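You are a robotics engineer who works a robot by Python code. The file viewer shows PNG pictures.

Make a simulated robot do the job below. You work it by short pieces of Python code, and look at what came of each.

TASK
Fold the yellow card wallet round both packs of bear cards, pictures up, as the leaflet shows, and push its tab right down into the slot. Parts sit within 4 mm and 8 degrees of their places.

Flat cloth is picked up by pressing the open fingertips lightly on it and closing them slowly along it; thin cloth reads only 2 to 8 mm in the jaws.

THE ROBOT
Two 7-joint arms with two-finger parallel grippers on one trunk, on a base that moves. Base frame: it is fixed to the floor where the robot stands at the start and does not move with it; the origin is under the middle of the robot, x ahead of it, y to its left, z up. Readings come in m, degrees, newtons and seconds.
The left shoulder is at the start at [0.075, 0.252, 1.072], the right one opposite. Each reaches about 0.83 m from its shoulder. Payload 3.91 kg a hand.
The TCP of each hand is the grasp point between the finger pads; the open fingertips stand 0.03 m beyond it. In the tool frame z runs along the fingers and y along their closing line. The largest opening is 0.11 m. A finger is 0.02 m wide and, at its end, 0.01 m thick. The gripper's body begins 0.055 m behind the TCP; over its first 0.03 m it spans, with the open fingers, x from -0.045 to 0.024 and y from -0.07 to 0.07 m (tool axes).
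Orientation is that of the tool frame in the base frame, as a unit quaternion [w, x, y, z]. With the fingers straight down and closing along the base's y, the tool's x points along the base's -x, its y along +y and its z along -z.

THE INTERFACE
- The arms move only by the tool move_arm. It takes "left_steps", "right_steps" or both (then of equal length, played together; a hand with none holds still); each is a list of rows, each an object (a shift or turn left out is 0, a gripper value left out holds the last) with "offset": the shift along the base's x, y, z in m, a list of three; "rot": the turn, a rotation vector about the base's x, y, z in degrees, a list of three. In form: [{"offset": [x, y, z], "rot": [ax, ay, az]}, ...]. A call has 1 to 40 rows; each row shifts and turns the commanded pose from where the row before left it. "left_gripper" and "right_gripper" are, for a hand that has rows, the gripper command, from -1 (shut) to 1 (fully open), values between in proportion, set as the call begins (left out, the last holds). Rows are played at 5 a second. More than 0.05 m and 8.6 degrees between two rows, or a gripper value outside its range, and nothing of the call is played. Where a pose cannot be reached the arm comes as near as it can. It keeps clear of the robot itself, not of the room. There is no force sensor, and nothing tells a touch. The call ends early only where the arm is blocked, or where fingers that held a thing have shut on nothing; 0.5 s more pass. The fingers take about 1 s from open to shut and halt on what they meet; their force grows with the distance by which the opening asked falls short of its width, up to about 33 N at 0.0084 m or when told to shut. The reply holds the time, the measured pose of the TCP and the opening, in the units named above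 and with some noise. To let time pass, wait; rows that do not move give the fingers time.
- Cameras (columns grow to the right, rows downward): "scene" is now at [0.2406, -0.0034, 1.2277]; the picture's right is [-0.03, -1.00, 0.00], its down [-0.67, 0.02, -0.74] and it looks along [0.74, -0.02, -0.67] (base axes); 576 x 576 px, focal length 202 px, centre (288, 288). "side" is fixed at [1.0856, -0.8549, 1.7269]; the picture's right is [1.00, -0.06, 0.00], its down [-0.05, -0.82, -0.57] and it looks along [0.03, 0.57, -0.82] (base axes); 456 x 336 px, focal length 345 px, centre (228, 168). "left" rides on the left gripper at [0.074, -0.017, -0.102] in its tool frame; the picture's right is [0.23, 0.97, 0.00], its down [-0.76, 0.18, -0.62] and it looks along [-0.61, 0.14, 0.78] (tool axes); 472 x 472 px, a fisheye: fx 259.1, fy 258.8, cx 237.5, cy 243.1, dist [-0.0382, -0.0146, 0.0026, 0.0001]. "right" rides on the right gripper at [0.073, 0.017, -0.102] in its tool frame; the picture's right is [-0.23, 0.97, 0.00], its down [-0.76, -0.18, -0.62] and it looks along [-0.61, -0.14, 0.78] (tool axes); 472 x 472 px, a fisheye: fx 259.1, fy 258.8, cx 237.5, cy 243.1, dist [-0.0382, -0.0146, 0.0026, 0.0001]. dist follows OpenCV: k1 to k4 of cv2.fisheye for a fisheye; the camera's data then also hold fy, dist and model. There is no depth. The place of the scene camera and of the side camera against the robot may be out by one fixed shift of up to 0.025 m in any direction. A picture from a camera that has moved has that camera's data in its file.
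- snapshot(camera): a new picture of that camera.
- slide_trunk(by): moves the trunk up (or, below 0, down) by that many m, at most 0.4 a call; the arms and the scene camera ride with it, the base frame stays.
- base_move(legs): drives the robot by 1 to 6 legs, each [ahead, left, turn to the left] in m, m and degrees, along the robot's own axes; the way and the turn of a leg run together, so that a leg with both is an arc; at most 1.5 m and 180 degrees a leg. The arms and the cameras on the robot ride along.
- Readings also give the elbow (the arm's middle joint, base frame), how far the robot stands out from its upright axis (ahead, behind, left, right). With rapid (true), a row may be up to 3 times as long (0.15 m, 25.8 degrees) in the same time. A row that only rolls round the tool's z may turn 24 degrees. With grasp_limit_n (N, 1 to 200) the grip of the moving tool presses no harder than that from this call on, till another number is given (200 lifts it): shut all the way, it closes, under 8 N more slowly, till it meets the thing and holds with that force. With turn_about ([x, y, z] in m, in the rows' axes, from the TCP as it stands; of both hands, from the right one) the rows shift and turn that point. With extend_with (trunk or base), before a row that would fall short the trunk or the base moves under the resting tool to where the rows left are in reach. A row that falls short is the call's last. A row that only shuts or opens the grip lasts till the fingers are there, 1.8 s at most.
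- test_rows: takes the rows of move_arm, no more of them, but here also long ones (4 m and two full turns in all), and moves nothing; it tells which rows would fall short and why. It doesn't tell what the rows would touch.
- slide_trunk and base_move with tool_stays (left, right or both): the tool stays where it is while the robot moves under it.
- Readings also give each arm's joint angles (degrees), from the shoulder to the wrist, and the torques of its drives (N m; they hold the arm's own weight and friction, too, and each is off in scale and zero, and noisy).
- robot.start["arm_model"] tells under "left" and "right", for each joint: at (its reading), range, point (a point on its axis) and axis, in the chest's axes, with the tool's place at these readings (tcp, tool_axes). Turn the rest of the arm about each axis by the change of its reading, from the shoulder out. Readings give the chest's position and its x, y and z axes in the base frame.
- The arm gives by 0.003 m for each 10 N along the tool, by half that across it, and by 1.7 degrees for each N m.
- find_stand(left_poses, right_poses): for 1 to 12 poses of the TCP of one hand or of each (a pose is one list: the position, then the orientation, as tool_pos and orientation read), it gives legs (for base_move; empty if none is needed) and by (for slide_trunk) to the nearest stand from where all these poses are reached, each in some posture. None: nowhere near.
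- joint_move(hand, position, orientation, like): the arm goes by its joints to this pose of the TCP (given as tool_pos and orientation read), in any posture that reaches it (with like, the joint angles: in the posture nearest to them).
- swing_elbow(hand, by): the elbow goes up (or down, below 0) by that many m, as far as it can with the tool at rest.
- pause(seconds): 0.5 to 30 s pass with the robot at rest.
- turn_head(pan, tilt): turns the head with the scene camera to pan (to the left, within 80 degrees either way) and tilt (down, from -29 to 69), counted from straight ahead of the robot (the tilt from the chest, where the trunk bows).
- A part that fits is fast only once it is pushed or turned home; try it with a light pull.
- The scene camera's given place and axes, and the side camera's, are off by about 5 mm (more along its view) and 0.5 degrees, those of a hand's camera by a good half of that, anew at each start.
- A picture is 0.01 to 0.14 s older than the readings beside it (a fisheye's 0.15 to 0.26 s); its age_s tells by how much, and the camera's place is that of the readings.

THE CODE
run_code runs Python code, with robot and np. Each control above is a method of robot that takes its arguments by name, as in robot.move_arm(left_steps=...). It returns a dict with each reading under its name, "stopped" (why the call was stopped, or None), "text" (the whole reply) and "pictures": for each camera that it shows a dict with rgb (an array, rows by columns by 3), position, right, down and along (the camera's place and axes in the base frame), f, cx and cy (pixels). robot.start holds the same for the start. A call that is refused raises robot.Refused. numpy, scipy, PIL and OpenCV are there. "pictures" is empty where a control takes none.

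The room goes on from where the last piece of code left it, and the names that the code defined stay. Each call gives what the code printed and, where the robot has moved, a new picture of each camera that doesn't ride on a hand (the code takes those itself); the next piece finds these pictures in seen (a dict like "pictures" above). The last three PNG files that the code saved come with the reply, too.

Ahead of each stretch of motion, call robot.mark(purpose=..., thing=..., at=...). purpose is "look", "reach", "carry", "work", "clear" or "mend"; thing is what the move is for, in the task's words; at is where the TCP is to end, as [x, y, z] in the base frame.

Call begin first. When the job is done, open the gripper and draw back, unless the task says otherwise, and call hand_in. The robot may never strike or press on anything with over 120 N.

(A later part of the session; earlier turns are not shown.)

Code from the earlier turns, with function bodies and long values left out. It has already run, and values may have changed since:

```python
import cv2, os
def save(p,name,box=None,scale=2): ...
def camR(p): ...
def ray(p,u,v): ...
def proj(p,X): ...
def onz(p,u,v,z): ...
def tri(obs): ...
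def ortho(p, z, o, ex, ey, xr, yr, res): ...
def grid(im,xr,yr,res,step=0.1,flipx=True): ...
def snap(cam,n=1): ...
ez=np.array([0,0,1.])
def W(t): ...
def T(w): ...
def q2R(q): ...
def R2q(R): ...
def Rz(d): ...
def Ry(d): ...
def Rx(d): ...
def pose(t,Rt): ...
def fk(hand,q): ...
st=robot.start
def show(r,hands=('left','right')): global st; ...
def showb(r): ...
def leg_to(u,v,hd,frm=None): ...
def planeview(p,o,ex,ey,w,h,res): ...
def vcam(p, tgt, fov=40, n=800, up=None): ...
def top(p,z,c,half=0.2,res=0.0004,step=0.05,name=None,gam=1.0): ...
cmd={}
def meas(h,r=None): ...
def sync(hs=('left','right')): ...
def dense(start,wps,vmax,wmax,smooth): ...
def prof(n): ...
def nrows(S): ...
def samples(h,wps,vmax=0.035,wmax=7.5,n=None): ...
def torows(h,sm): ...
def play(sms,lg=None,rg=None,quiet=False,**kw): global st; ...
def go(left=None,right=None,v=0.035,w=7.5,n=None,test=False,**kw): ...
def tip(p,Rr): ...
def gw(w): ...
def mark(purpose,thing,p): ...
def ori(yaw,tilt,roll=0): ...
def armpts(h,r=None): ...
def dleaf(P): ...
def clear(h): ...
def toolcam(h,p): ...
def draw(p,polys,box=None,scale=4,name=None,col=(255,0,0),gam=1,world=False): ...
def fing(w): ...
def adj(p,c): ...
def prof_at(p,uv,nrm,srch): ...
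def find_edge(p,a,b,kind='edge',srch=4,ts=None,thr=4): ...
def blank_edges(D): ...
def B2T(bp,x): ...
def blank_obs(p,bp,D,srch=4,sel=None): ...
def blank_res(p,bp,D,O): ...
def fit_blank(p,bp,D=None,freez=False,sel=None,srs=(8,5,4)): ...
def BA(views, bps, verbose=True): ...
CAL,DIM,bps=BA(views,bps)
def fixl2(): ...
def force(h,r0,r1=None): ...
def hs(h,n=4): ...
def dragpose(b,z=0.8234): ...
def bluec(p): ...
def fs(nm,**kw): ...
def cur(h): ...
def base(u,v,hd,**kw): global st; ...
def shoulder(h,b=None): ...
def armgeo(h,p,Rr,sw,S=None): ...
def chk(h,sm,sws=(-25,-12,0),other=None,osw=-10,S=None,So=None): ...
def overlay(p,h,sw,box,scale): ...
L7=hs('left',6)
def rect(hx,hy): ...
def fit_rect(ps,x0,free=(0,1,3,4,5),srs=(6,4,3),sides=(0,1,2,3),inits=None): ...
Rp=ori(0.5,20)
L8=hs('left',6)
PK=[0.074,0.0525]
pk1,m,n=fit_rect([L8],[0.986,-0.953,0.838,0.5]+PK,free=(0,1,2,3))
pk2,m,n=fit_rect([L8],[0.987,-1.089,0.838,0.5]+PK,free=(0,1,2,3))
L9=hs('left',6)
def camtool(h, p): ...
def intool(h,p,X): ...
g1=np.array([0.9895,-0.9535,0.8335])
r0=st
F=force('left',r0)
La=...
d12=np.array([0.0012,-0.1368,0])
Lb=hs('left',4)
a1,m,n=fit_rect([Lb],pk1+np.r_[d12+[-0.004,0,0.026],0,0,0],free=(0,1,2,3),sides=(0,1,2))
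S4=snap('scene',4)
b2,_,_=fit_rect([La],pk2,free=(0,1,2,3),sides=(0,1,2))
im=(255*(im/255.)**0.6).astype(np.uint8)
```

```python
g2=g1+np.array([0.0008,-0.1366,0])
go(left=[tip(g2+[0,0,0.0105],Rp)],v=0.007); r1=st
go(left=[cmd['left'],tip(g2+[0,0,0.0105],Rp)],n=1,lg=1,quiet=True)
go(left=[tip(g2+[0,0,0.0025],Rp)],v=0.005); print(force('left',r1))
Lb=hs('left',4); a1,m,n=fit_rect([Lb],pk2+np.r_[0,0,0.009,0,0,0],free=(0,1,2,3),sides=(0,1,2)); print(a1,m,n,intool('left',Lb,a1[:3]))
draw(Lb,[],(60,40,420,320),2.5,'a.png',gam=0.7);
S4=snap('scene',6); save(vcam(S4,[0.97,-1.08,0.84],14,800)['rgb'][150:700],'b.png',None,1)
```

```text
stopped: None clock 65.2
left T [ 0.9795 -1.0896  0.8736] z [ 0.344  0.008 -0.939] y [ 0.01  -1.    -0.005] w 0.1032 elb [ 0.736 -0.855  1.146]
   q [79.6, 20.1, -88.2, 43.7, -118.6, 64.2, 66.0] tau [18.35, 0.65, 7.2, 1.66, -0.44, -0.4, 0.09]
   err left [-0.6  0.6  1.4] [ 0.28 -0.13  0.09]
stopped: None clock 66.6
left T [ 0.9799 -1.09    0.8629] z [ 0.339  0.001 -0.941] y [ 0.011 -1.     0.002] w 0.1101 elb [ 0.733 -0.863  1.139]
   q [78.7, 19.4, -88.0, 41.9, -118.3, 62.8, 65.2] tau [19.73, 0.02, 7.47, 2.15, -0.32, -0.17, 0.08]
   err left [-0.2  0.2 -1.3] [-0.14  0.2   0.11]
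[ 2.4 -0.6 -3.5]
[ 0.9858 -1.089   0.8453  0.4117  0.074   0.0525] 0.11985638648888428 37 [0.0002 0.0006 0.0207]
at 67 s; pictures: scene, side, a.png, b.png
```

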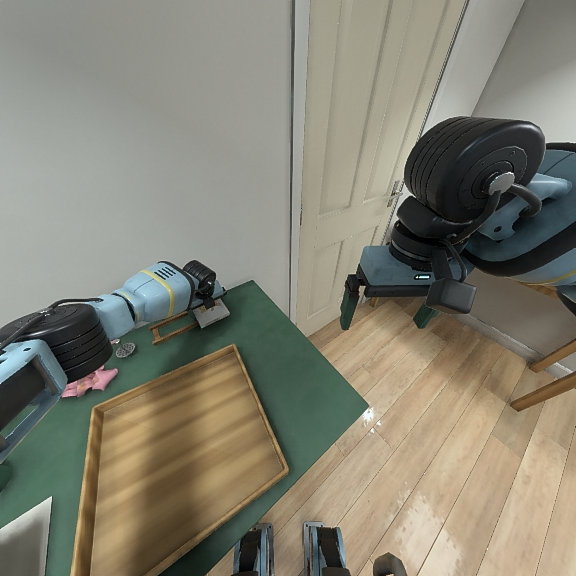

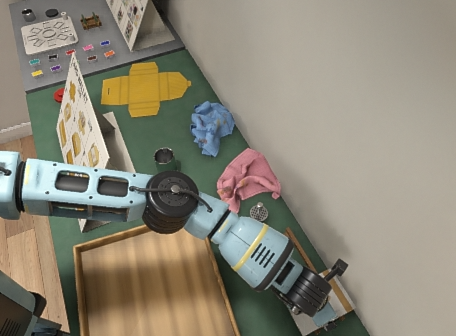

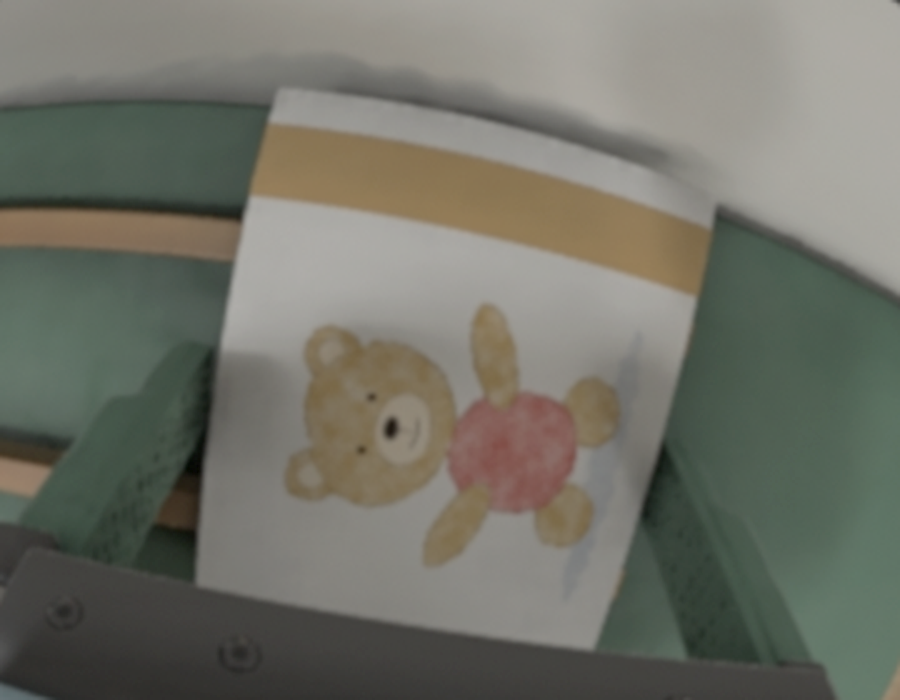

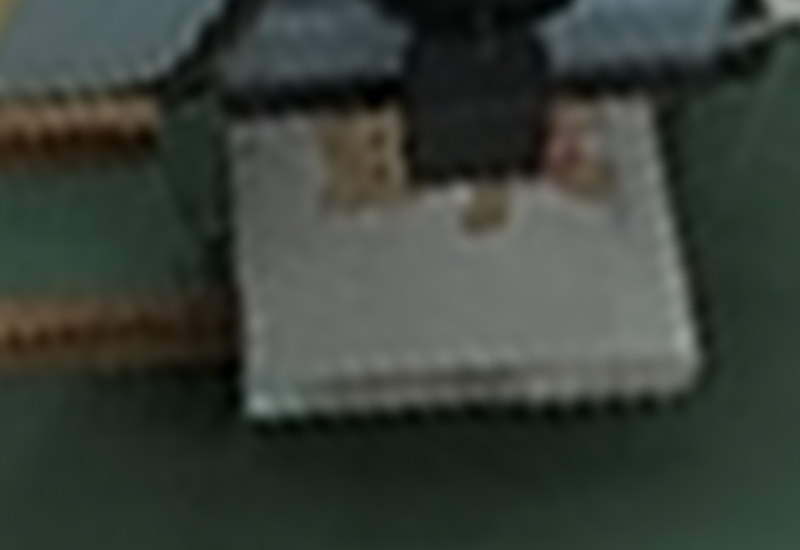

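```python
def railx(p,pk,dz,y0,y1):
    out=[]
    for x in(0.041,0.030,-0.030,-0.041):
        e=find_edge(p,W(B2T(pk,[x,y0,-dz])),W(B2T(pk,[x,y1,-dz])),'edge',5,ts=np.linspace(0,1,5))
        out.append(np.median([((T(onz(p,*uv,pk[2]-dz))-pk[:3])@Rz(pk[3]))[0] for t,uv,nr in e])*1000 if e else np.nan)
    return np.round(out,1)
c7=fit_rect([L7],pk2,free=(0,1,2,3))[0]; c8=fit_rect([L8],pk2,free=(0,1,2,3))[0]
print(railx(L7,c7,0.0073,0.06,0.075),railx(L8,c8,0.0073,0.06,0.075),railx(La,b2,0.0073,0.06,0.07),railx(Lb,a1,0.0146,0.065,0.08))
go(left=[tip(g2+[0,0,-0.0005],Rp)],v=0.005,quiet=True)
play({'left':[cmd['left']]},lg=-1,grasp_limit_n=25)
Lb=hs('left',4); a1,m,n=fit_rect([Lb],a1,free=(0,1,2,3),sides=(0,1,2)); print(a1,m,n,intool('left',Lb,a1[:3]))
```

```text
[ 40.8  29.9 -29.4 -40.9] [ 41.   29.8 -27.1 -40.3] [ 41.1  30.4 -30.9 -39.6] [ 41.9  32.    nan -39.1]
stopped: None clock 67.9
left T [ 0.9789 -1.0905  0.8602] z [ 0.339  0.001 -0.941] y [ 0.009 -1.     0.002] w 0.1035 elb [ 0.733 -0.863  1.138]
   q [78.4, 19.0, -88.0, 41.3, -118.4, 62.4, 65.0] tau [19.42, 0.54, 7.01, 1.81, -0.3, -0.24, 0.09]
   err left [-1.2 -0.3 -1. ] [-0.12  0.19 -0.  ]
[ 0.986  -1.0904  0.8475  0.4933  0.074   0.0525] 0.10594013393854537 38 [0.0016 0.0005 0.0155]
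at 68 s; pictures: scene, side
```

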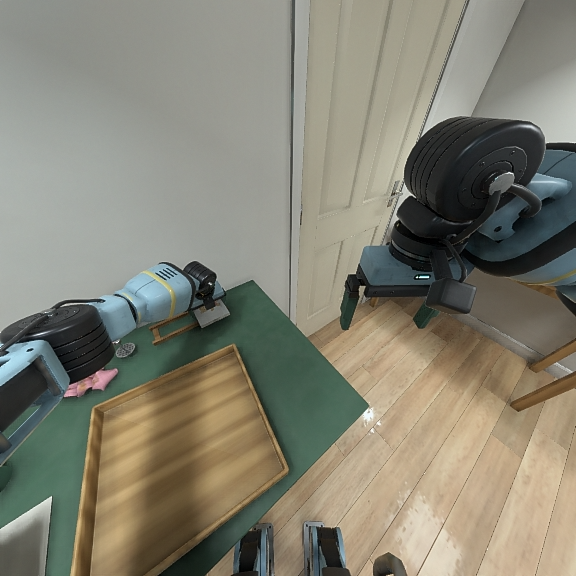

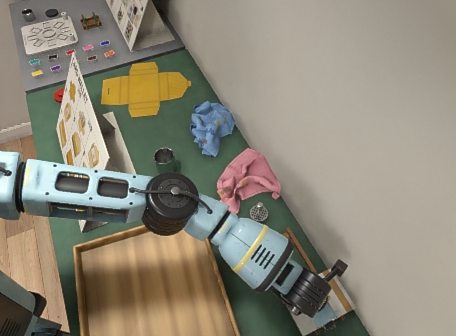

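```python
mark('carry','both packs of bear cards',[0.825,-0.16,0.855])
go(left=[tip(g2+[-0.004,0,0.015],Rp),tip(g2+[-0.025,0.02,0.055],Rp)],v=0.018)
Lc=hs('left',3); a2,m,n=fit_rect([Lc],a1+np.r_[-0.025,0.02,0.055,0,0,0],free=(0,1,2,3),sides=(0,1,2)); print(a2,m,n,intool('left',Lc,a2[:3]))
S4=snap('scene',4); save(vcam(S4,[0.97,-1.06,0.86],20,800)['rgb'][150:700],'b.png',None,1)
```

```text
stopped: None clock 69.6
left T [ 0.9541 -1.0689  0.917 ] z [ 0.339  0.001 -0.941] y [ 0.009 -1.     0.002] w 0.1034 elb [ 0.759 -0.8    1.169]
   q [83.4, 30.6, -90.1, 65.0, -118.7, 70.8, 75.4] tau [19.1, 0.15, 10.04, 2.11, -0.63, -0.05, 0.1]
   err left [-0.9  1.3  0.3] [-0.12  0.19 -0.  ]
[ 0.9601 -1.0699  0.9025  0.3753  0.074   0.0525] 0.1006620950032715 38 [0.0017 0.0005 0.0157]
at 70 s; pictures: scene, side, b.png
```

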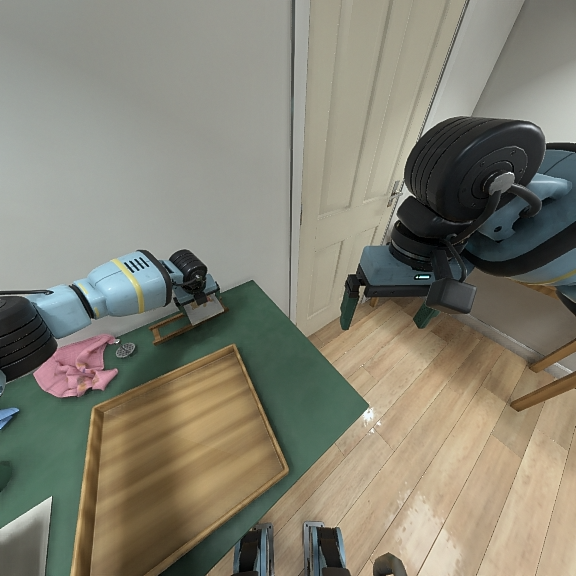

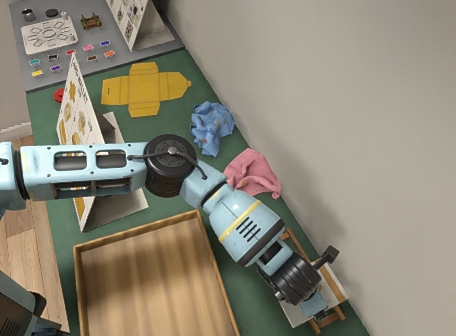

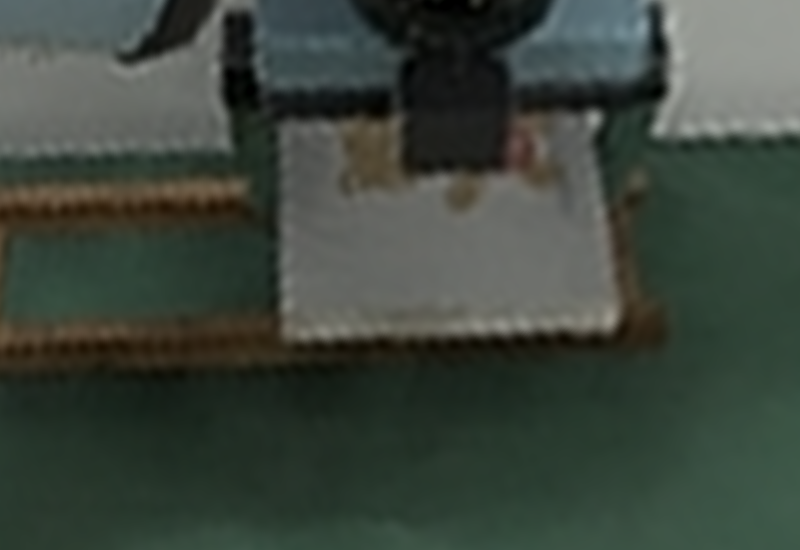

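```python
wp=[tip([0.91,-0.97,1.0],ori(-45,20)),tip([0.835,-0.805,1.03],ori(-106.3,20))]
chk('left',samples('left',wp),sws=(-10,5))
r=go(left=wp,test=True)
if 'short' not in r['text']:
    go(left=wp); clear('left')
    if not st['stopped'] and st['left_elbow'][2]>1.21:
        base(0.275,-0.33,-34); clear('left')
        Lc=hs('left',4); save(Lc,'a.png',None,1.7)
```

```text
sw -10 leaf 0.030 (row 12 pt 12) other arm 0.338 (row 1) ext 0.562
sw 5 leaf 0.087 (row 4 pt 8) other arm 0.338 (row 1) ext 0.562
16 every row is in reach
stopped: None clock 73.2
left T [ 0.8379 -0.7963  1.0562] z [-0.095 -0.33  -0.939] y [-0.96   0.28  -0.001] w 0.1034 elb [ 0.649 -0.504  1.249]
   q [87.2, 89.0, -80.8, 108.9, -74.8, 75.3, -55.0] tau [7.41, 1.75, 11.71, 0.91, 0.39, -0.24, 0.07]
   err left [ 0.  -1.1 -2. ] [-0.07 -0.02  0.06]
left leaflet dist [0.149, 0.149, 0.167, 0.224] swivel 1.6 ext 0.421
stopped: None clock 93.4
left T [ 0.8286 -0.1708  1.0566] z [-0.098 -0.33  -0.939] y [-0.958  0.288 -0.001] w 0.1034 elb [0.643 0.122 1.248]
   q [87.2, 89.0, -80.8, 109.0, -74.9, 75.2, -54.8] tau [7.85, 2.1, 11.85, 1.38, 0.43, -0.3, 0.09]
right T [ 0.4645 -0.6453  1.1725] z [ 0.003  0.001 -1.   ] y [0.564 0.826 0.002] w 0.1099 elb [ 0.279 -0.85   1.229]
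   q [91.2, 36.0, -59.2, 123.9, -80.6, 115.2, -91.8] tau [20.79, 0.19, 6.58, -0.03, 0.0, -0.32, -0.17]
base T [ 0.2752 -0.334   0.    ] hd -34.400000000000006 chest [ 0.268  -0.3293  1.2542] [[0.9627, -0.2177, -0.1605], [0.2205, 0.9754, -0.0003], [0.1566, -0.0351, 0.987]] [-0.506, 0.009] [0.431, 0.28, 0.646, 0.501] [-1.9, 42.3]
left leaflet dist [0.284, 0.343, 0.274, 0.199] swivel 1.6 ext 0.421
at 93 s; pictures: scene, side, a.png
```

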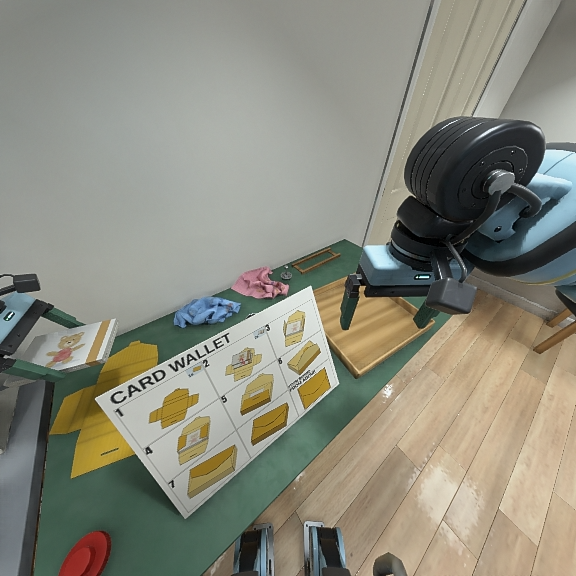

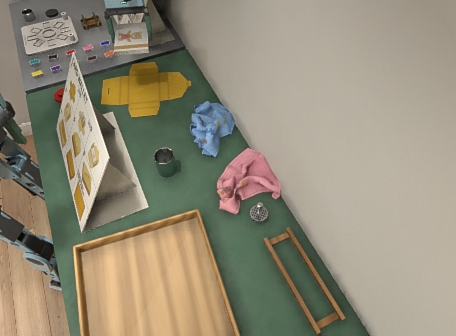

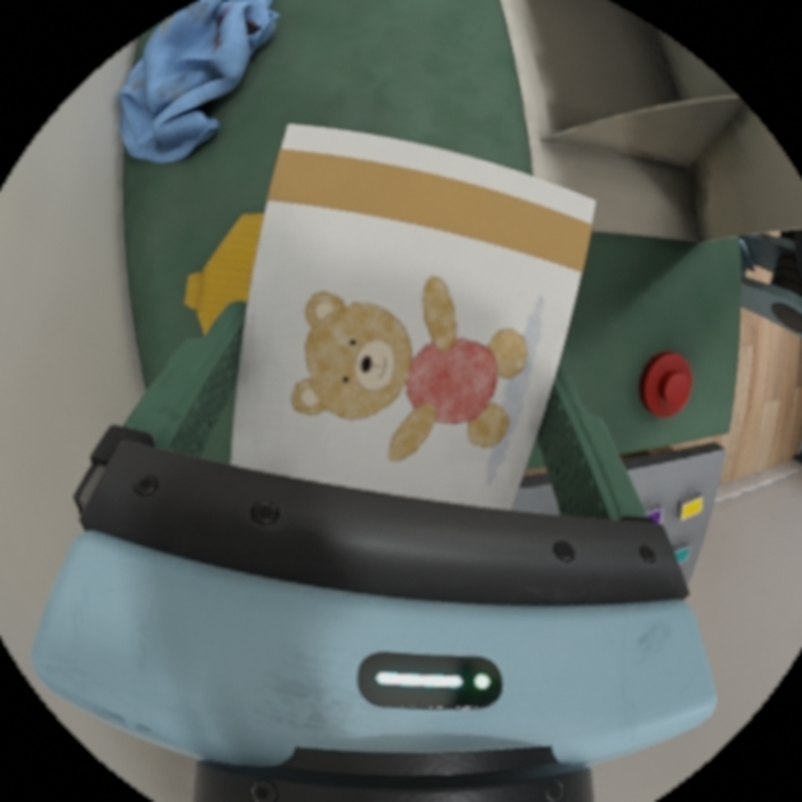

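```python
bp=np.array([0.821,-0.170,0.8205,-16.3]); pit=np.array([0.0024,0.0005,0.016])
def place_pose(bp,dz):
    Rr=ori(bp[3]-90,20); return (np.array([bp[0],bp[1],0.8385+dz])-Rr@pit,Rr)
wp=[place_pose(bp,0.018)]
chk('left',samples('left',wp),sws=(-10,5))
go(left=wp); clear('left')
def both(p,bp,dz):
    b,O,m=fit_blank(p,bp,freez=True,srs=(12,8,5,4)); 
    o,Rt=camtool('left',p); k,m2,n2=fit_rect([p],np.r_[o+Rt@pit,bp[3]-90,PK],free=(0,1,2,3),sides=(0,1,2),srs=(4,3))
    print('blank',b,len(O),round(m,2),'pack',k[:4],round(m2,2),'rel',((k[:3]-b[:3])@Rz(b[3])*1000).round(1),round(k[3]+90-b[3],2)); return b,k
Lc=hs('left',5); b,k=both(Lc,bp,0.018)
draw(Lc,[B2T(b,[e[0],e[1]]) for e in blank_edges(DIM)]+[B2T(k,[e[0],e[1]]) for e in rect(*PK)],(0,20,472,340),3,'a.png');
```

```text
sw -10 leaf 0.138 (row 2 pt 29) other arm 0.380 (row 0) ext 0.463
sw 5 leaf 0.138 (row 2 pt 29) other arm 0.380 (row 0) ext 0.463
stopped: None clock 95.3
left T [ 0.8233 -0.1651  0.8705] z [-0.097 -0.33  -0.939] y [-0.96   0.28   0.001] w 0.1034 elb [0.667 0.098 1.21 ]
   q [68.0, 80.8, -91.0, 98.7, -79.8, 48.5, -63.5] tau [8.93, 5.93, 10.54, 2.1, 0.3, -0.15, 0.1]
   err left [-0.3 -2.4 -0.2] [-0.12  0.08  0.04]
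left leaflet dist [0.273, 0.308, 0.244, 0.244] swivel 19.5 ext 0.463
blank [  0.8217  -0.1687   0.8194 -16.4624] 141 0.27 pack [   0.8189   -0.1705    0.8557 -106.4563] 0.08 rel [-2.2 -2.5 36.4] 0.01
at 95 s; pictures: scene, side, a.png
```

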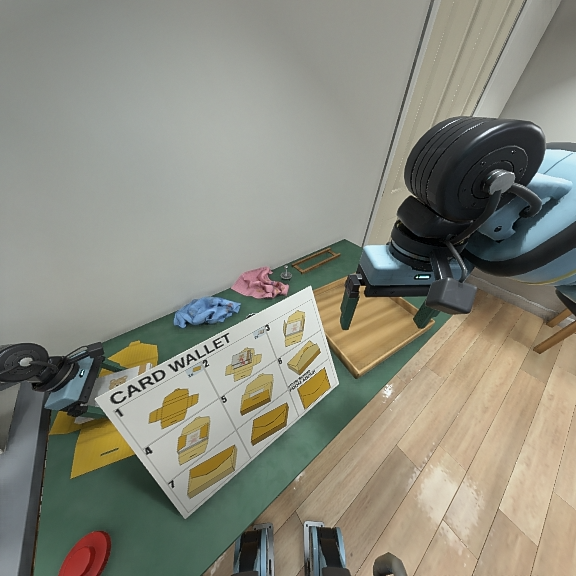

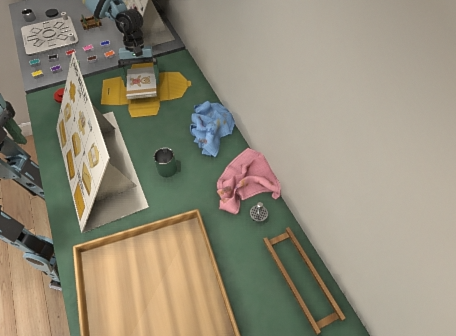

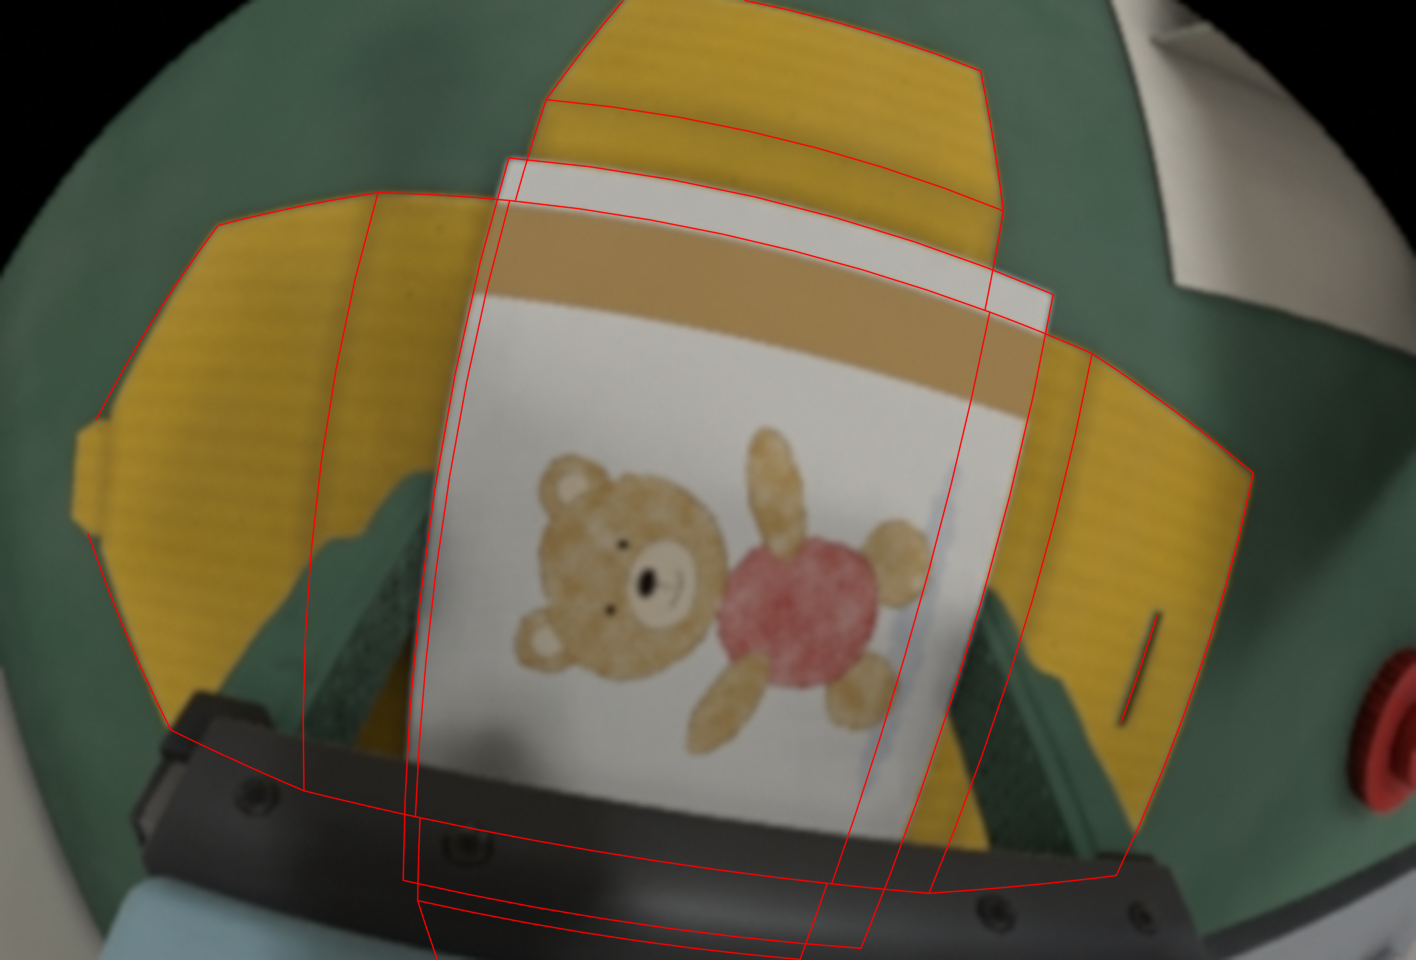

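```python
def sh(h,d,Rr=None): return (cmd[h][0]+np.array(d,float), cmd[h][1] if Rr is None else Rr)
r0=st
go(left=[sh('left',Rz(b[3])@[0.0022,0.003,-0.0185])],v=0.008); print(force('left',r0))
Lc=hs('left',5); b,k=both(Lc,b,0)
```

```text
stopped: None clock 96.5
left T [ 0.826  -0.1608  0.854 ] z [-0.097 -0.331 -0.939] y [-0.96   0.279  0.001] w 0.1034 elb [0.671 0.09  1.204]
   q [66.3, 79.2, -91.3, 95.6, -78.7, 46.8, -65.9] tau [6.99, 4.84, 8.72, 1.46, 0.06, -0.13, 0.09]
   err left [-0.6 -0.3  1.8] [-0.13  0.1   0.13]
[-0.5  0.8  6.7]
blank [  0.8234  -0.1683   0.8191 -16.4001] 150 0.27 pack [   0.8245   -0.1673    0.8395 -106.377 ] 0.09 rel [ 0.7  1.3 20.4] 0.02
at 96 s; pictures: scene, side
```

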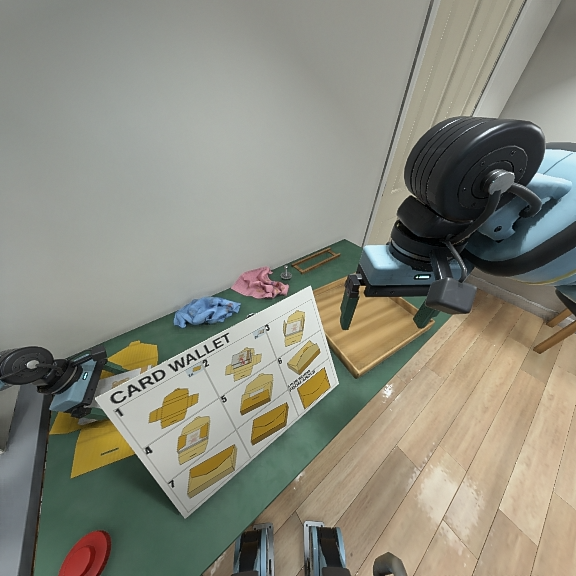

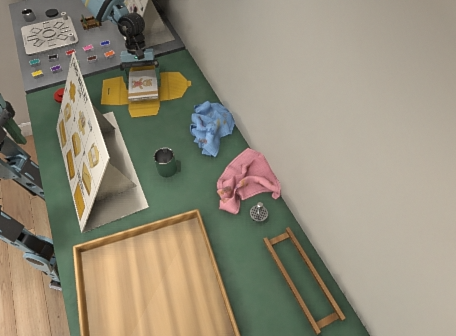

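```python
mark('clear','both packs of bear cards',cmd['left'][0]+[0,0,0.04])
sm=[sh('left',[0,0,0.0004]),sh('left',[0,0,0.0008]),sh('left',[0,0,0.0012])]
play({'left':sm},lg=1)
Lc=hs('left',4); b,k=both(Lc,b,0)
go(left=[sh('left',[0,0,0.04])],v=0.015); print(force('left',r0))
def both(p,bp,sel=None,sides=(0,1,2,3)):
    b,O,m=fit_blank(p,bp,freez=True,srs=(12,8,5,4),sel=sel)
    k,m2,n2=fit_rect([p],np.r_[b[:3]+[0,0,0.016],b[3]-90,PK],free=(0,1,2,3),sides=sides,srs=(6,4,3))
    print('blank',b,len(O),round(m,2),'pack',k[:4],round(m2,2),'rel',((k[:3]-b[:3])@Rz(b[3])*1000).round(1),round(k[3]+90-b[3],2)); return b,k
Lc=hs('left',6); b,k=both(Lc,b,sides=(0,1,2))
draw(Lc,[],(0,20,472,340),3,'a.png');
```

```text
stopped: None clock 97.5
left T [ 0.8263 -0.1609  0.8541] z [-0.095 -0.33  -0.939] y [-0.961  0.277 -0.   ] w 0.1102 elb [0.672 0.092 1.2  ]
   q [66.3, 79.3, -91.3, 95.8, -78.8, 46.7, -65.7] tau [6.22, 5.9, 8.18, 1.7, 0.32, 0.19, -0.02]
   err left [-0.3 -0.4  0.7] [-0.06  0.    0.22]
blank [  0.8231  -0.1683   0.8193 -16.4035] 152 0.25 pack [   0.8247   -0.1673    0.8327 -106.3471] 0.07 rel [ 1.2  1.4 13.4] 0.06
stopped: None clock 98.7
left T [ 0.8262 -0.1601  0.894 ] z [-0.097 -0.331 -0.939] y [-0.96   0.279  0.001] w 0.1103 elb [0.658 0.102 1.218]
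   q [69.0, 83.0, -88.6, 100.3, -79.3, 51.7, -63.4] tau [7.77, 5.21, 10.6, 2.31, 0.33, -0.08, 0.09]
   err left [-0.4  0.4  0.6] [-0.13  0.1   0.13]
[0.5 0.7 1.6]
blank [  0.8216  -0.1682   0.8191 -16.4146] 161 0.25 pack [   0.8232   -0.1674    0.8321 -106.331 ] 0.04 rel [ 1.3  1.2 13. ] 0.08
at 99 s; pictures: scene, side, a.png
```

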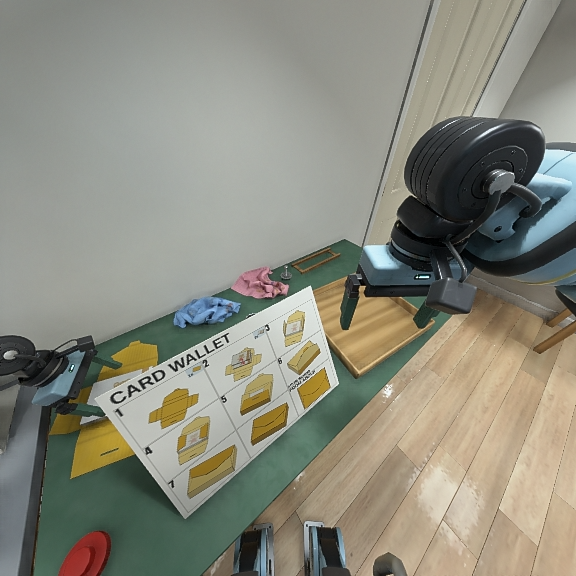

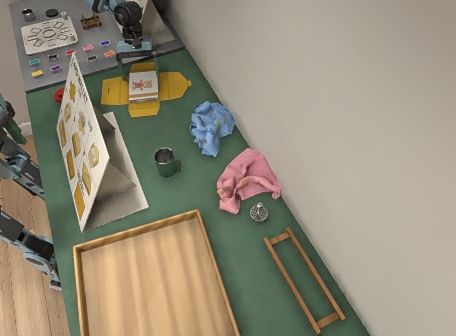

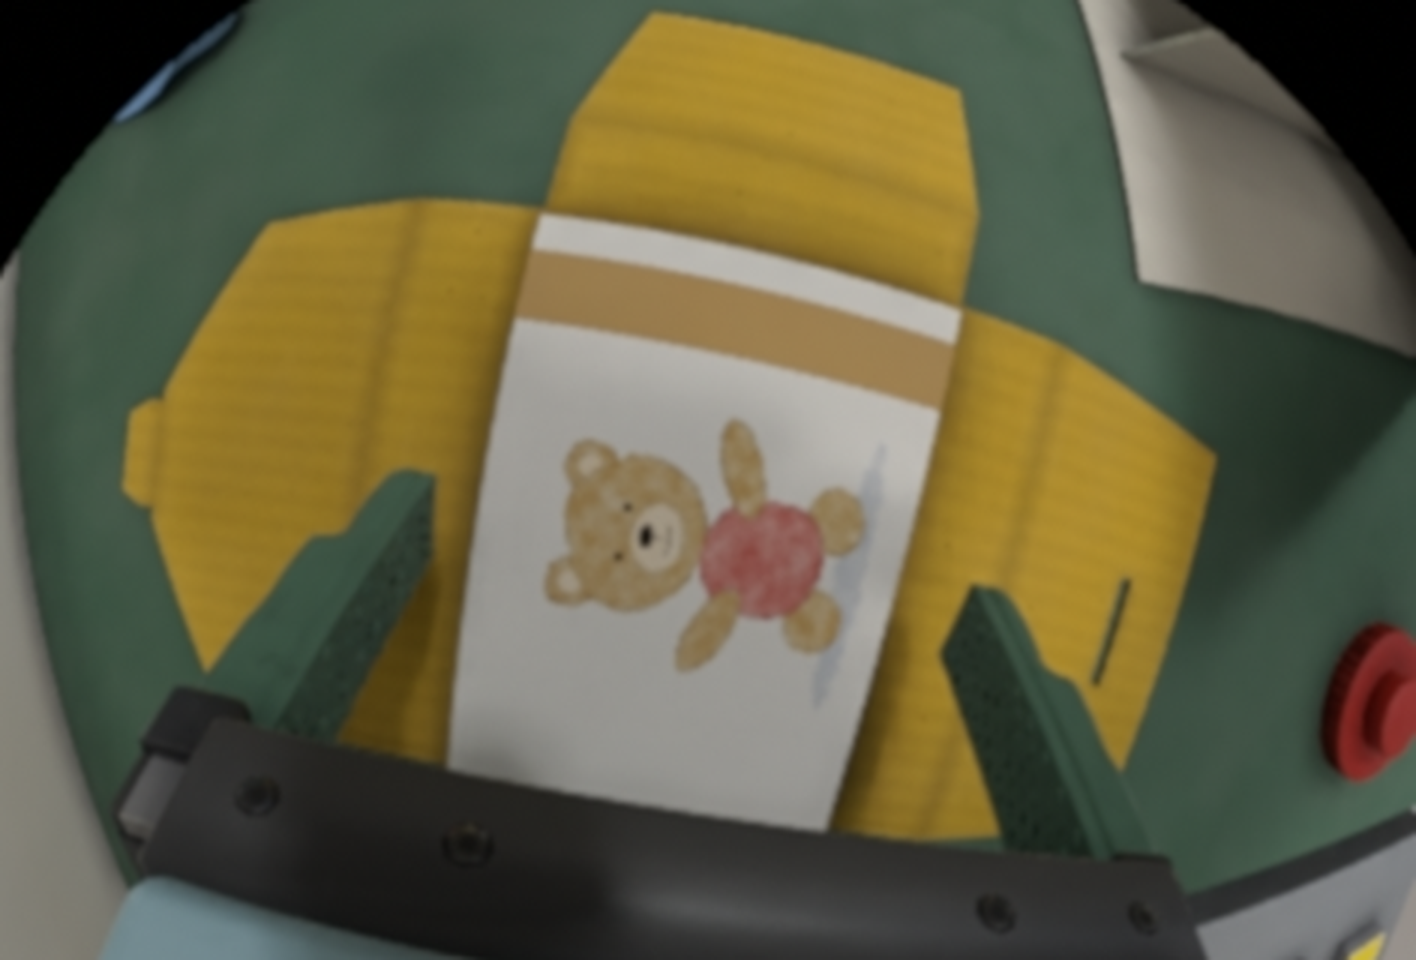

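```python
bp=np.array([0.8222,-0.1683,0.8225,-16.41])   # z in the arm's own reckoning (card top)
def wori(yaw,tilt,roll=0): return Rz(bp[3])@ori(yaw,tilt,roll)
def at(pw,Rr,loc=(0,0,0.03)): return (B2T(bp,pw)-Rr@np.array(loc,float),Rr)
LOW=(-0.01,0,0.03)
R20=wori(-90,20); r0=st
wp=[at([0,-0.115,0.036],R20,LOW),at([0,-0.132,0.02],R20,LOW),at([0,-0.133,0.004],R20,LOW)]
chk('left',samples('left',wp),sws=(0,15))
mark('reach','right side flap of the wallet',wp[-1][0])
go(left=wp,v=0.028,lg=gw(0.104)); r0=st
def lookblank(n=4,sel=None,name=None,b0=None):
    global LP
    LP=hs('left',n); b0=bp-[0,0,0.003,0] if b0 is None else b0
    b,O,m=fit_blank(LP,b0,freez=True,srs=(12,8,5,4),sel=sel); o,Rt=camtool('left',LP)
    print('blank',b,len(O),round(m,2),'tip in wallet',((o+0.03*Rt[:,2]-b[:3])@Rz(b[3])*1000).round(1),'cmd',((cur('left')-bp[:3])@Rz(bp[3])*1000).round(1))
    if name: draw(LP,[],(0,20,472,340),2.5,name)
    return b
b=lookblank(name='a.png')
```

```text
sw 0 leaf 0.099 (row 5 pt 20) other arm 0.381 (row 0) ext 0.453
sw 15 leaf 0.100 (row 6 pt 20) other arm 0.381 (row 0) ext 0.453
stopped: None clock 100.7
left T [ 0.7841 -0.295   0.8574] z [-0.095 -0.33  -0.939] y [-0.961  0.277 -0.   ] w 0.104 elb [0.711 0.028 1.173]
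   q [71.5, 65.7, -93.4, 103.1, -95.7, 48.3, -37.2] tau [10.62, 3.21, 10.05, 2.79, 0.15, -0.44, -0.02]
   err left [-0.8  0.1 -0.7] [-0.06  0.    0.33]
blank [  0.8239  -0.1679   0.8185 -16.3496] 55 0.18 tip in wallet [  -1.7 -143.2   12.5] cmd [   0.  -142.4    7.4]
at 101 s; pictures: scene, side, a.png
```

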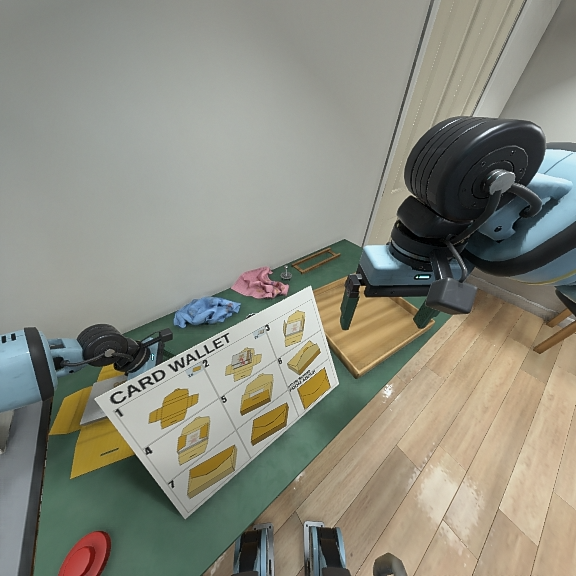

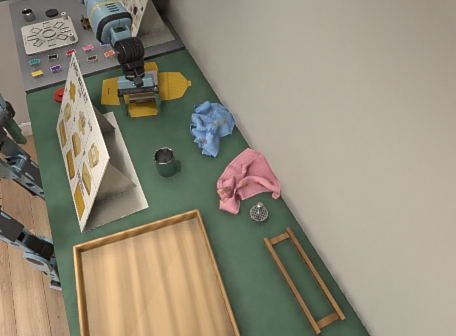

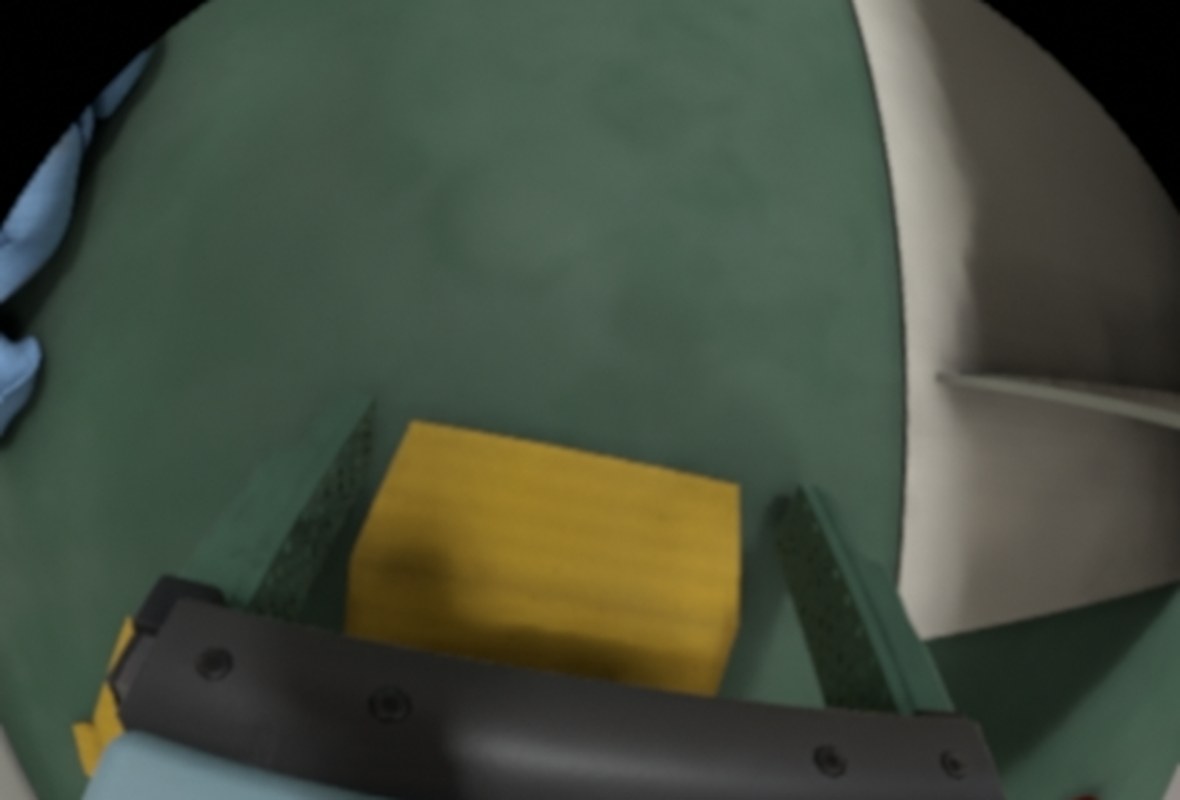

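```python
go(left=[at([0.0013,-0.132,-0.0022],R20,LOW)],v=0.005); print(force('left',r0))
play({'left':[cmd['left']]},lg=gw(0.088),grasp_limit_n=6); print(force('left',r0))
b=lookblank(name='a.png')
```

```text
stopped: None clock 101.4
left T [ 0.7867 -0.2965  0.8527] z [-0.097 -0.331 -0.939] y [-0.96   0.279  0.001] w 0.104 elb [0.713 0.027 1.173]
   q [71.0, 65.3, -93.5, 102.3, -95.7, 47.7, -37.8] tau [10.37, 3.34, 10.31, 2.81, 0.12, -0.45, 0.1]
   err left [ 0.3 -2.1  0.8] [-0.13  0.1   0.24]
[-0.1 -0.  -0.1]
stopped: None clock 103.5
left T [ 0.787  -0.2961  0.853 ] z [-0.096 -0.332 -0.938] y [-0.96   0.278 -0.   ] w 0.0884 elb [0.708 0.026 1.174]
   q [71.0, 65.4, -93.5, 102.2, -95.6, 47.7, -38.0] tau [11.0, 3.18, 10.09, 2.47, 0.19, -0.37, 0.07]
   err left [ 0.6 -1.6  1.1] [-0.23  0.05  0.25]
[-0.1 -0.4 -0.5]
blank [  0.8257  -0.153    0.8196 -17.1237] 45 0.31 tip in wallet [   3.8 -156.8    5.5] cmd [   1.3 -141.4    1.2]
at 104 s; pictures: scene, side, a.png
```

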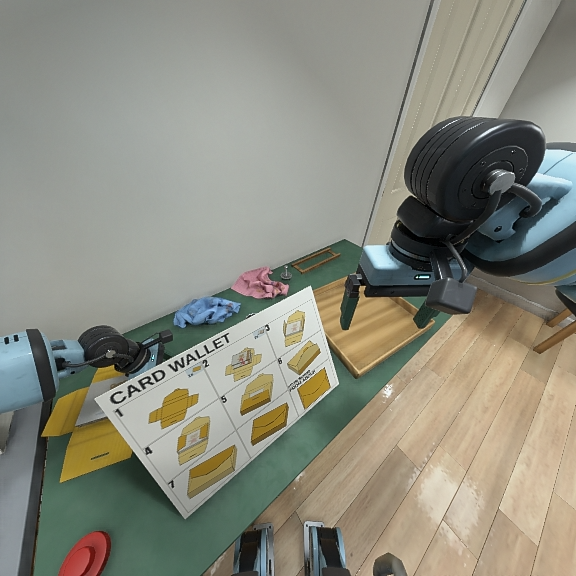

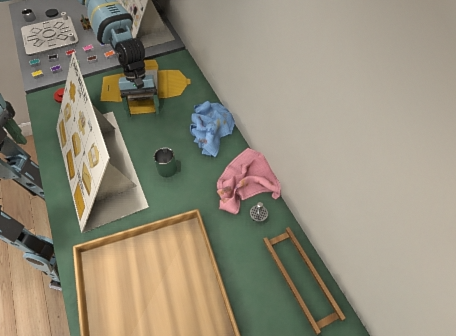

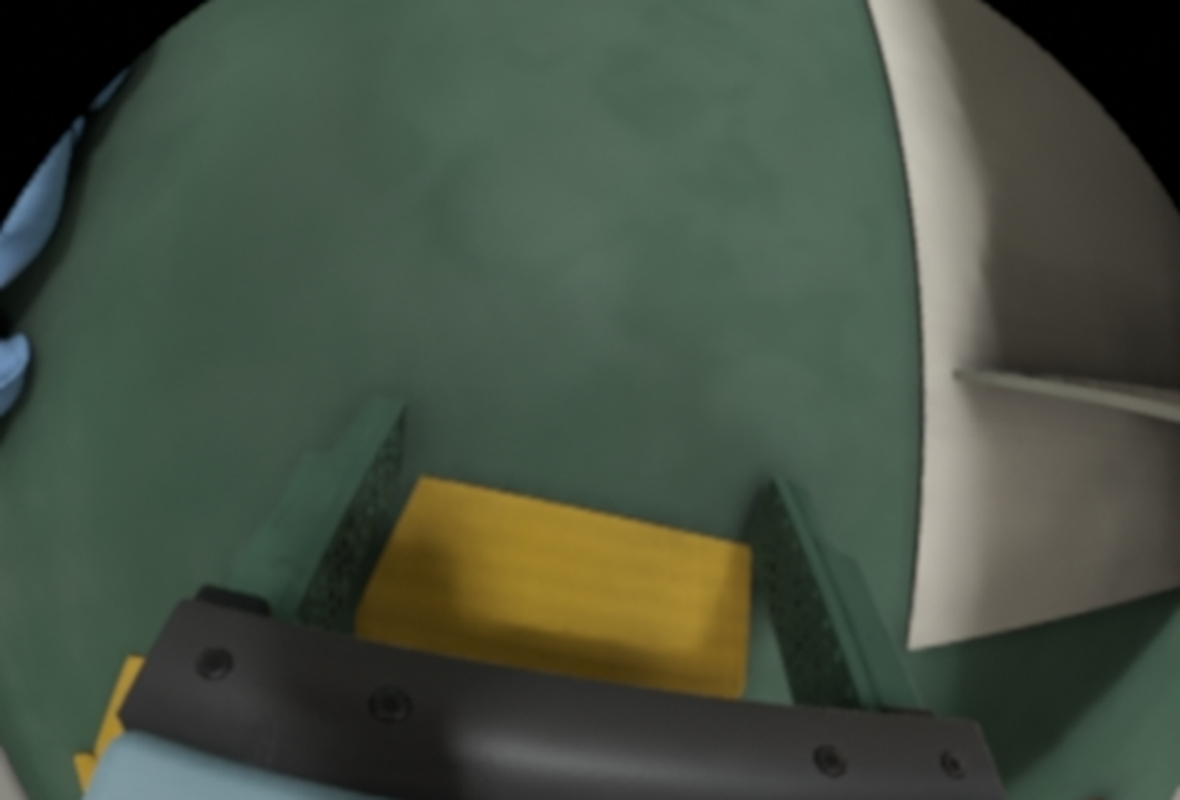

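```python
bp=np.array([0.8250,-0.153,0.8218,-17.0])
def wroll(a,head=0): return Rz(bp[3])@Rx(a)@ori(head,0)   # a<0: wrist leans to wallet +Y
def padL(w): return (0,-w/2,0.03)   # pad tip of the finger on wallet +Y (heading 0)
def padR(w): return (0,w/2,0.03)
w_=0.05; Re=wroll(-2.5)
wp=[sh('left',[0,0,0.03]),at([0,0.147,0.045],Re,padL(w_)),at([0,0.148,0.015],Re,padL(w_))]
chk('left',samples('left',wp),sws=(0,15))
mark('reach','left side flap of the wallet',wp[-1][0])
go(left=wp,w=8.4,lg=gw(w_),grasp_limit_n=200,test=True)
sm=samples('left',wp,0.035,8.4)
play({'left':sm[:2]},quiet=True)
play({'left':sm[2:]},lg=gw(w_),grasp_limit_n=200); clear('left')
b=lookblank(6,name='a.png'); top(LP,b[2],[0.87,-0.04],0.07,0.00015,name='b.png',gam=0.8,step=0.01);
```

```text
sw 0 leaf 0.099 (row 0 pt 20) other arm 0.382 (row 0) ext 0.490
sw 15 leaf 0.101 (row 1 pt 25) other arm 0.382 (row 0) ext 0.490
15 every row is in reach
stopped: None clock 107.3
left T [ 0.8592 -0.036   0.8674] z [-0.013 -0.042 -0.999] y [-0.29  -0.956  0.044] w 0.0505 elb [0.65  0.117 1.227]
   q [65.9, 86.7, -89.5, 92.1, -90.8, 56.4, 22.4] tau [6.3, 6.99, 9.6, 1.08, 0.15, -0.12, 0.01]
   err left [-2.2 -1.9 -0.5] [-0.03 -0.    0.1 ]
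left leaflet dist [0.282, 0.349, 0.305, 0.307] swivel 23.7 ext 0.488
blank [  0.8239  -0.1552   0.8181 -17.8774] 121 0.21 tip in wallet [ -3.1 123.3  19.8] cmd [  0.  123.   16.1]
at 107 s; pictures: scene, side, a.png, b.png
```

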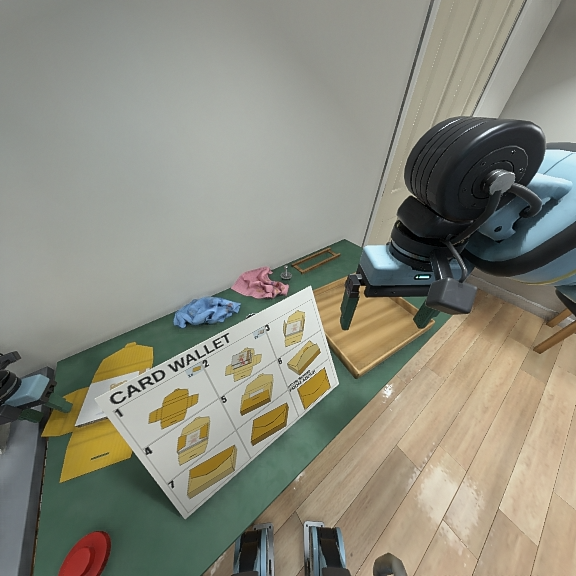

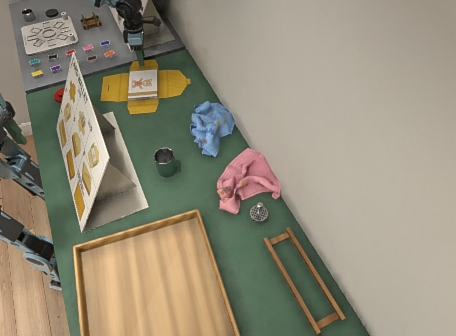

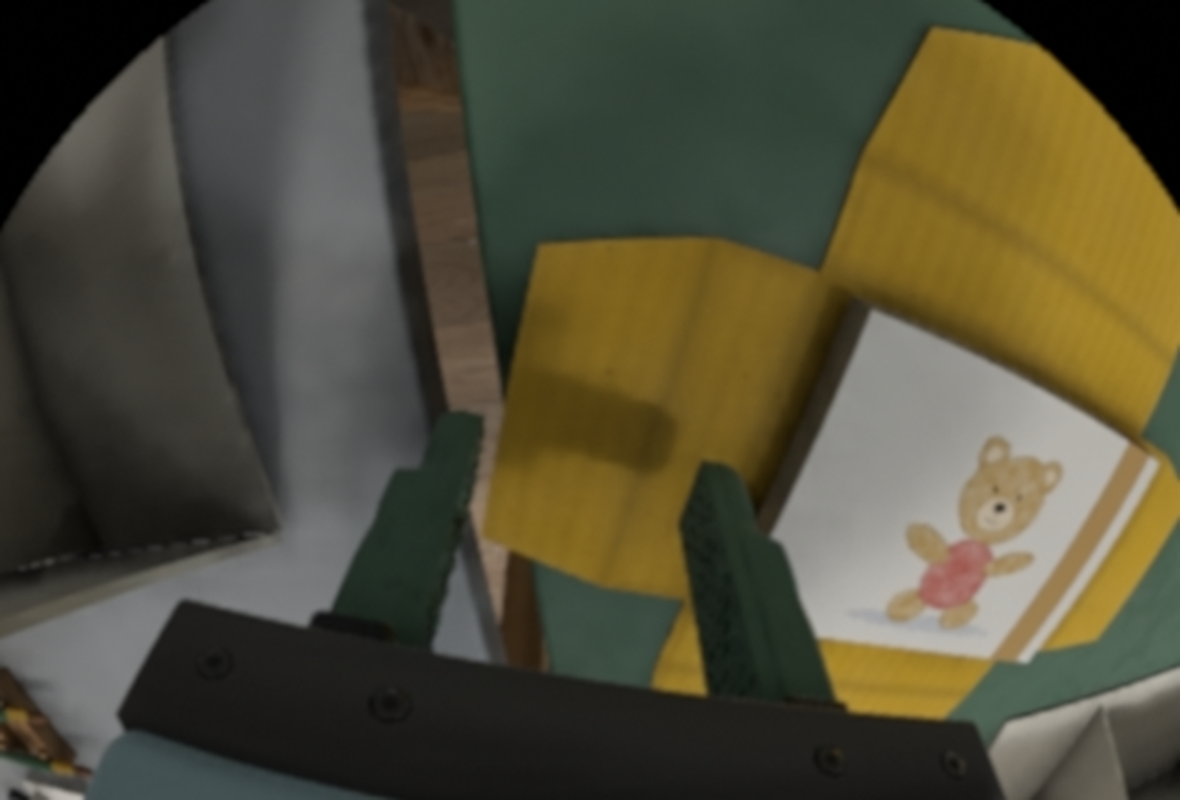

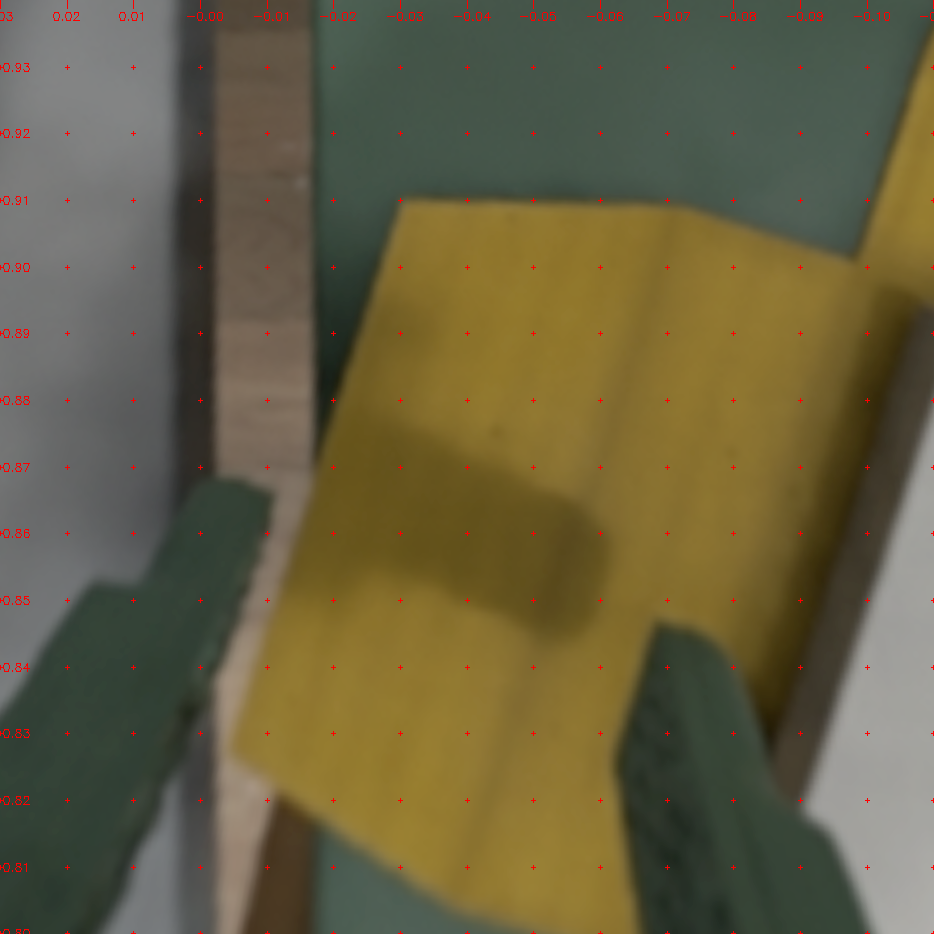

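```python
bp=np.array([0.8255,-0.1545,0.8218,-17.8]); Re=wroll(-8); r0=st
mark('work','left side flap of the wallet',at([0,0.072,0.045],Re,padL(w_))[0])
go(left=[at([-0.008,0.1495,0.005],Re,padL(w_)),at([-0.008,0.148,-0.0035],Re,padL(w_))],v=0.007); F=force('left',r0); print(F)
b=lookblank(3)
if F[2]<3.5:
    pts=[(-0.008,0.1448,-0.002),(-0.008,0.1415,0.009),(-0.008,0.137,0.020),(-0.008,0.131,0.029),(-0.007,0.115,0.035)]
    go(left=[at(p,Re,padL(w_)) for p in pts],v=0.009); print(force('left',r0))
    LP=hs('left',4); draw(LP,[],(0,20,472,340),2.5,'a.png')
```

```text
stopped: None clock 108.5
left T [ 0.8544 -0.0318  0.8519] z [-0.039 -0.128 -0.991] y [-0.303 -0.943  0.134] w 0.0505 elb [0.649 0.122 1.222]
   q [63.5, 86.3, -90.4, 88.5, -82.2, 51.5, 13.6] tau [5.85, 7.09, 9.37, 0.82, 0.02, -0.1, 0.09]
   err left [-2.4 -1.   0.4] [ 0.27 -0.18 -0.  ]
[-0.3 -0.5  1. ]
blank [  0.8233  -0.1556   0.8199 -17.821 ] 119 0.15 tip in wallet [ -8.1 123.    3.6] cmd [ -8.  123.2  -0. ]
stopped: None clock 110.5
left T [ 0.8461 -0.0637  0.8898] z [-0.038 -0.129 -0.991] y [-0.303 -0.943  0.134] w 0.0505 elb [0.638 0.126 1.235]
   q [66.1, 88.4, -86.8, 96.7, -86.5, 57.2, 21.7] tau [6.6, 6.52, 10.02, 1.17, 0.17, -0.01, 0.04]
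   err left [-1.6 -1.3 -0.2] [ 0.23 -0.29  0.01]
[ 0.3  0.1 -0.9]
at 111 s; pictures: scene, side, a.png
```

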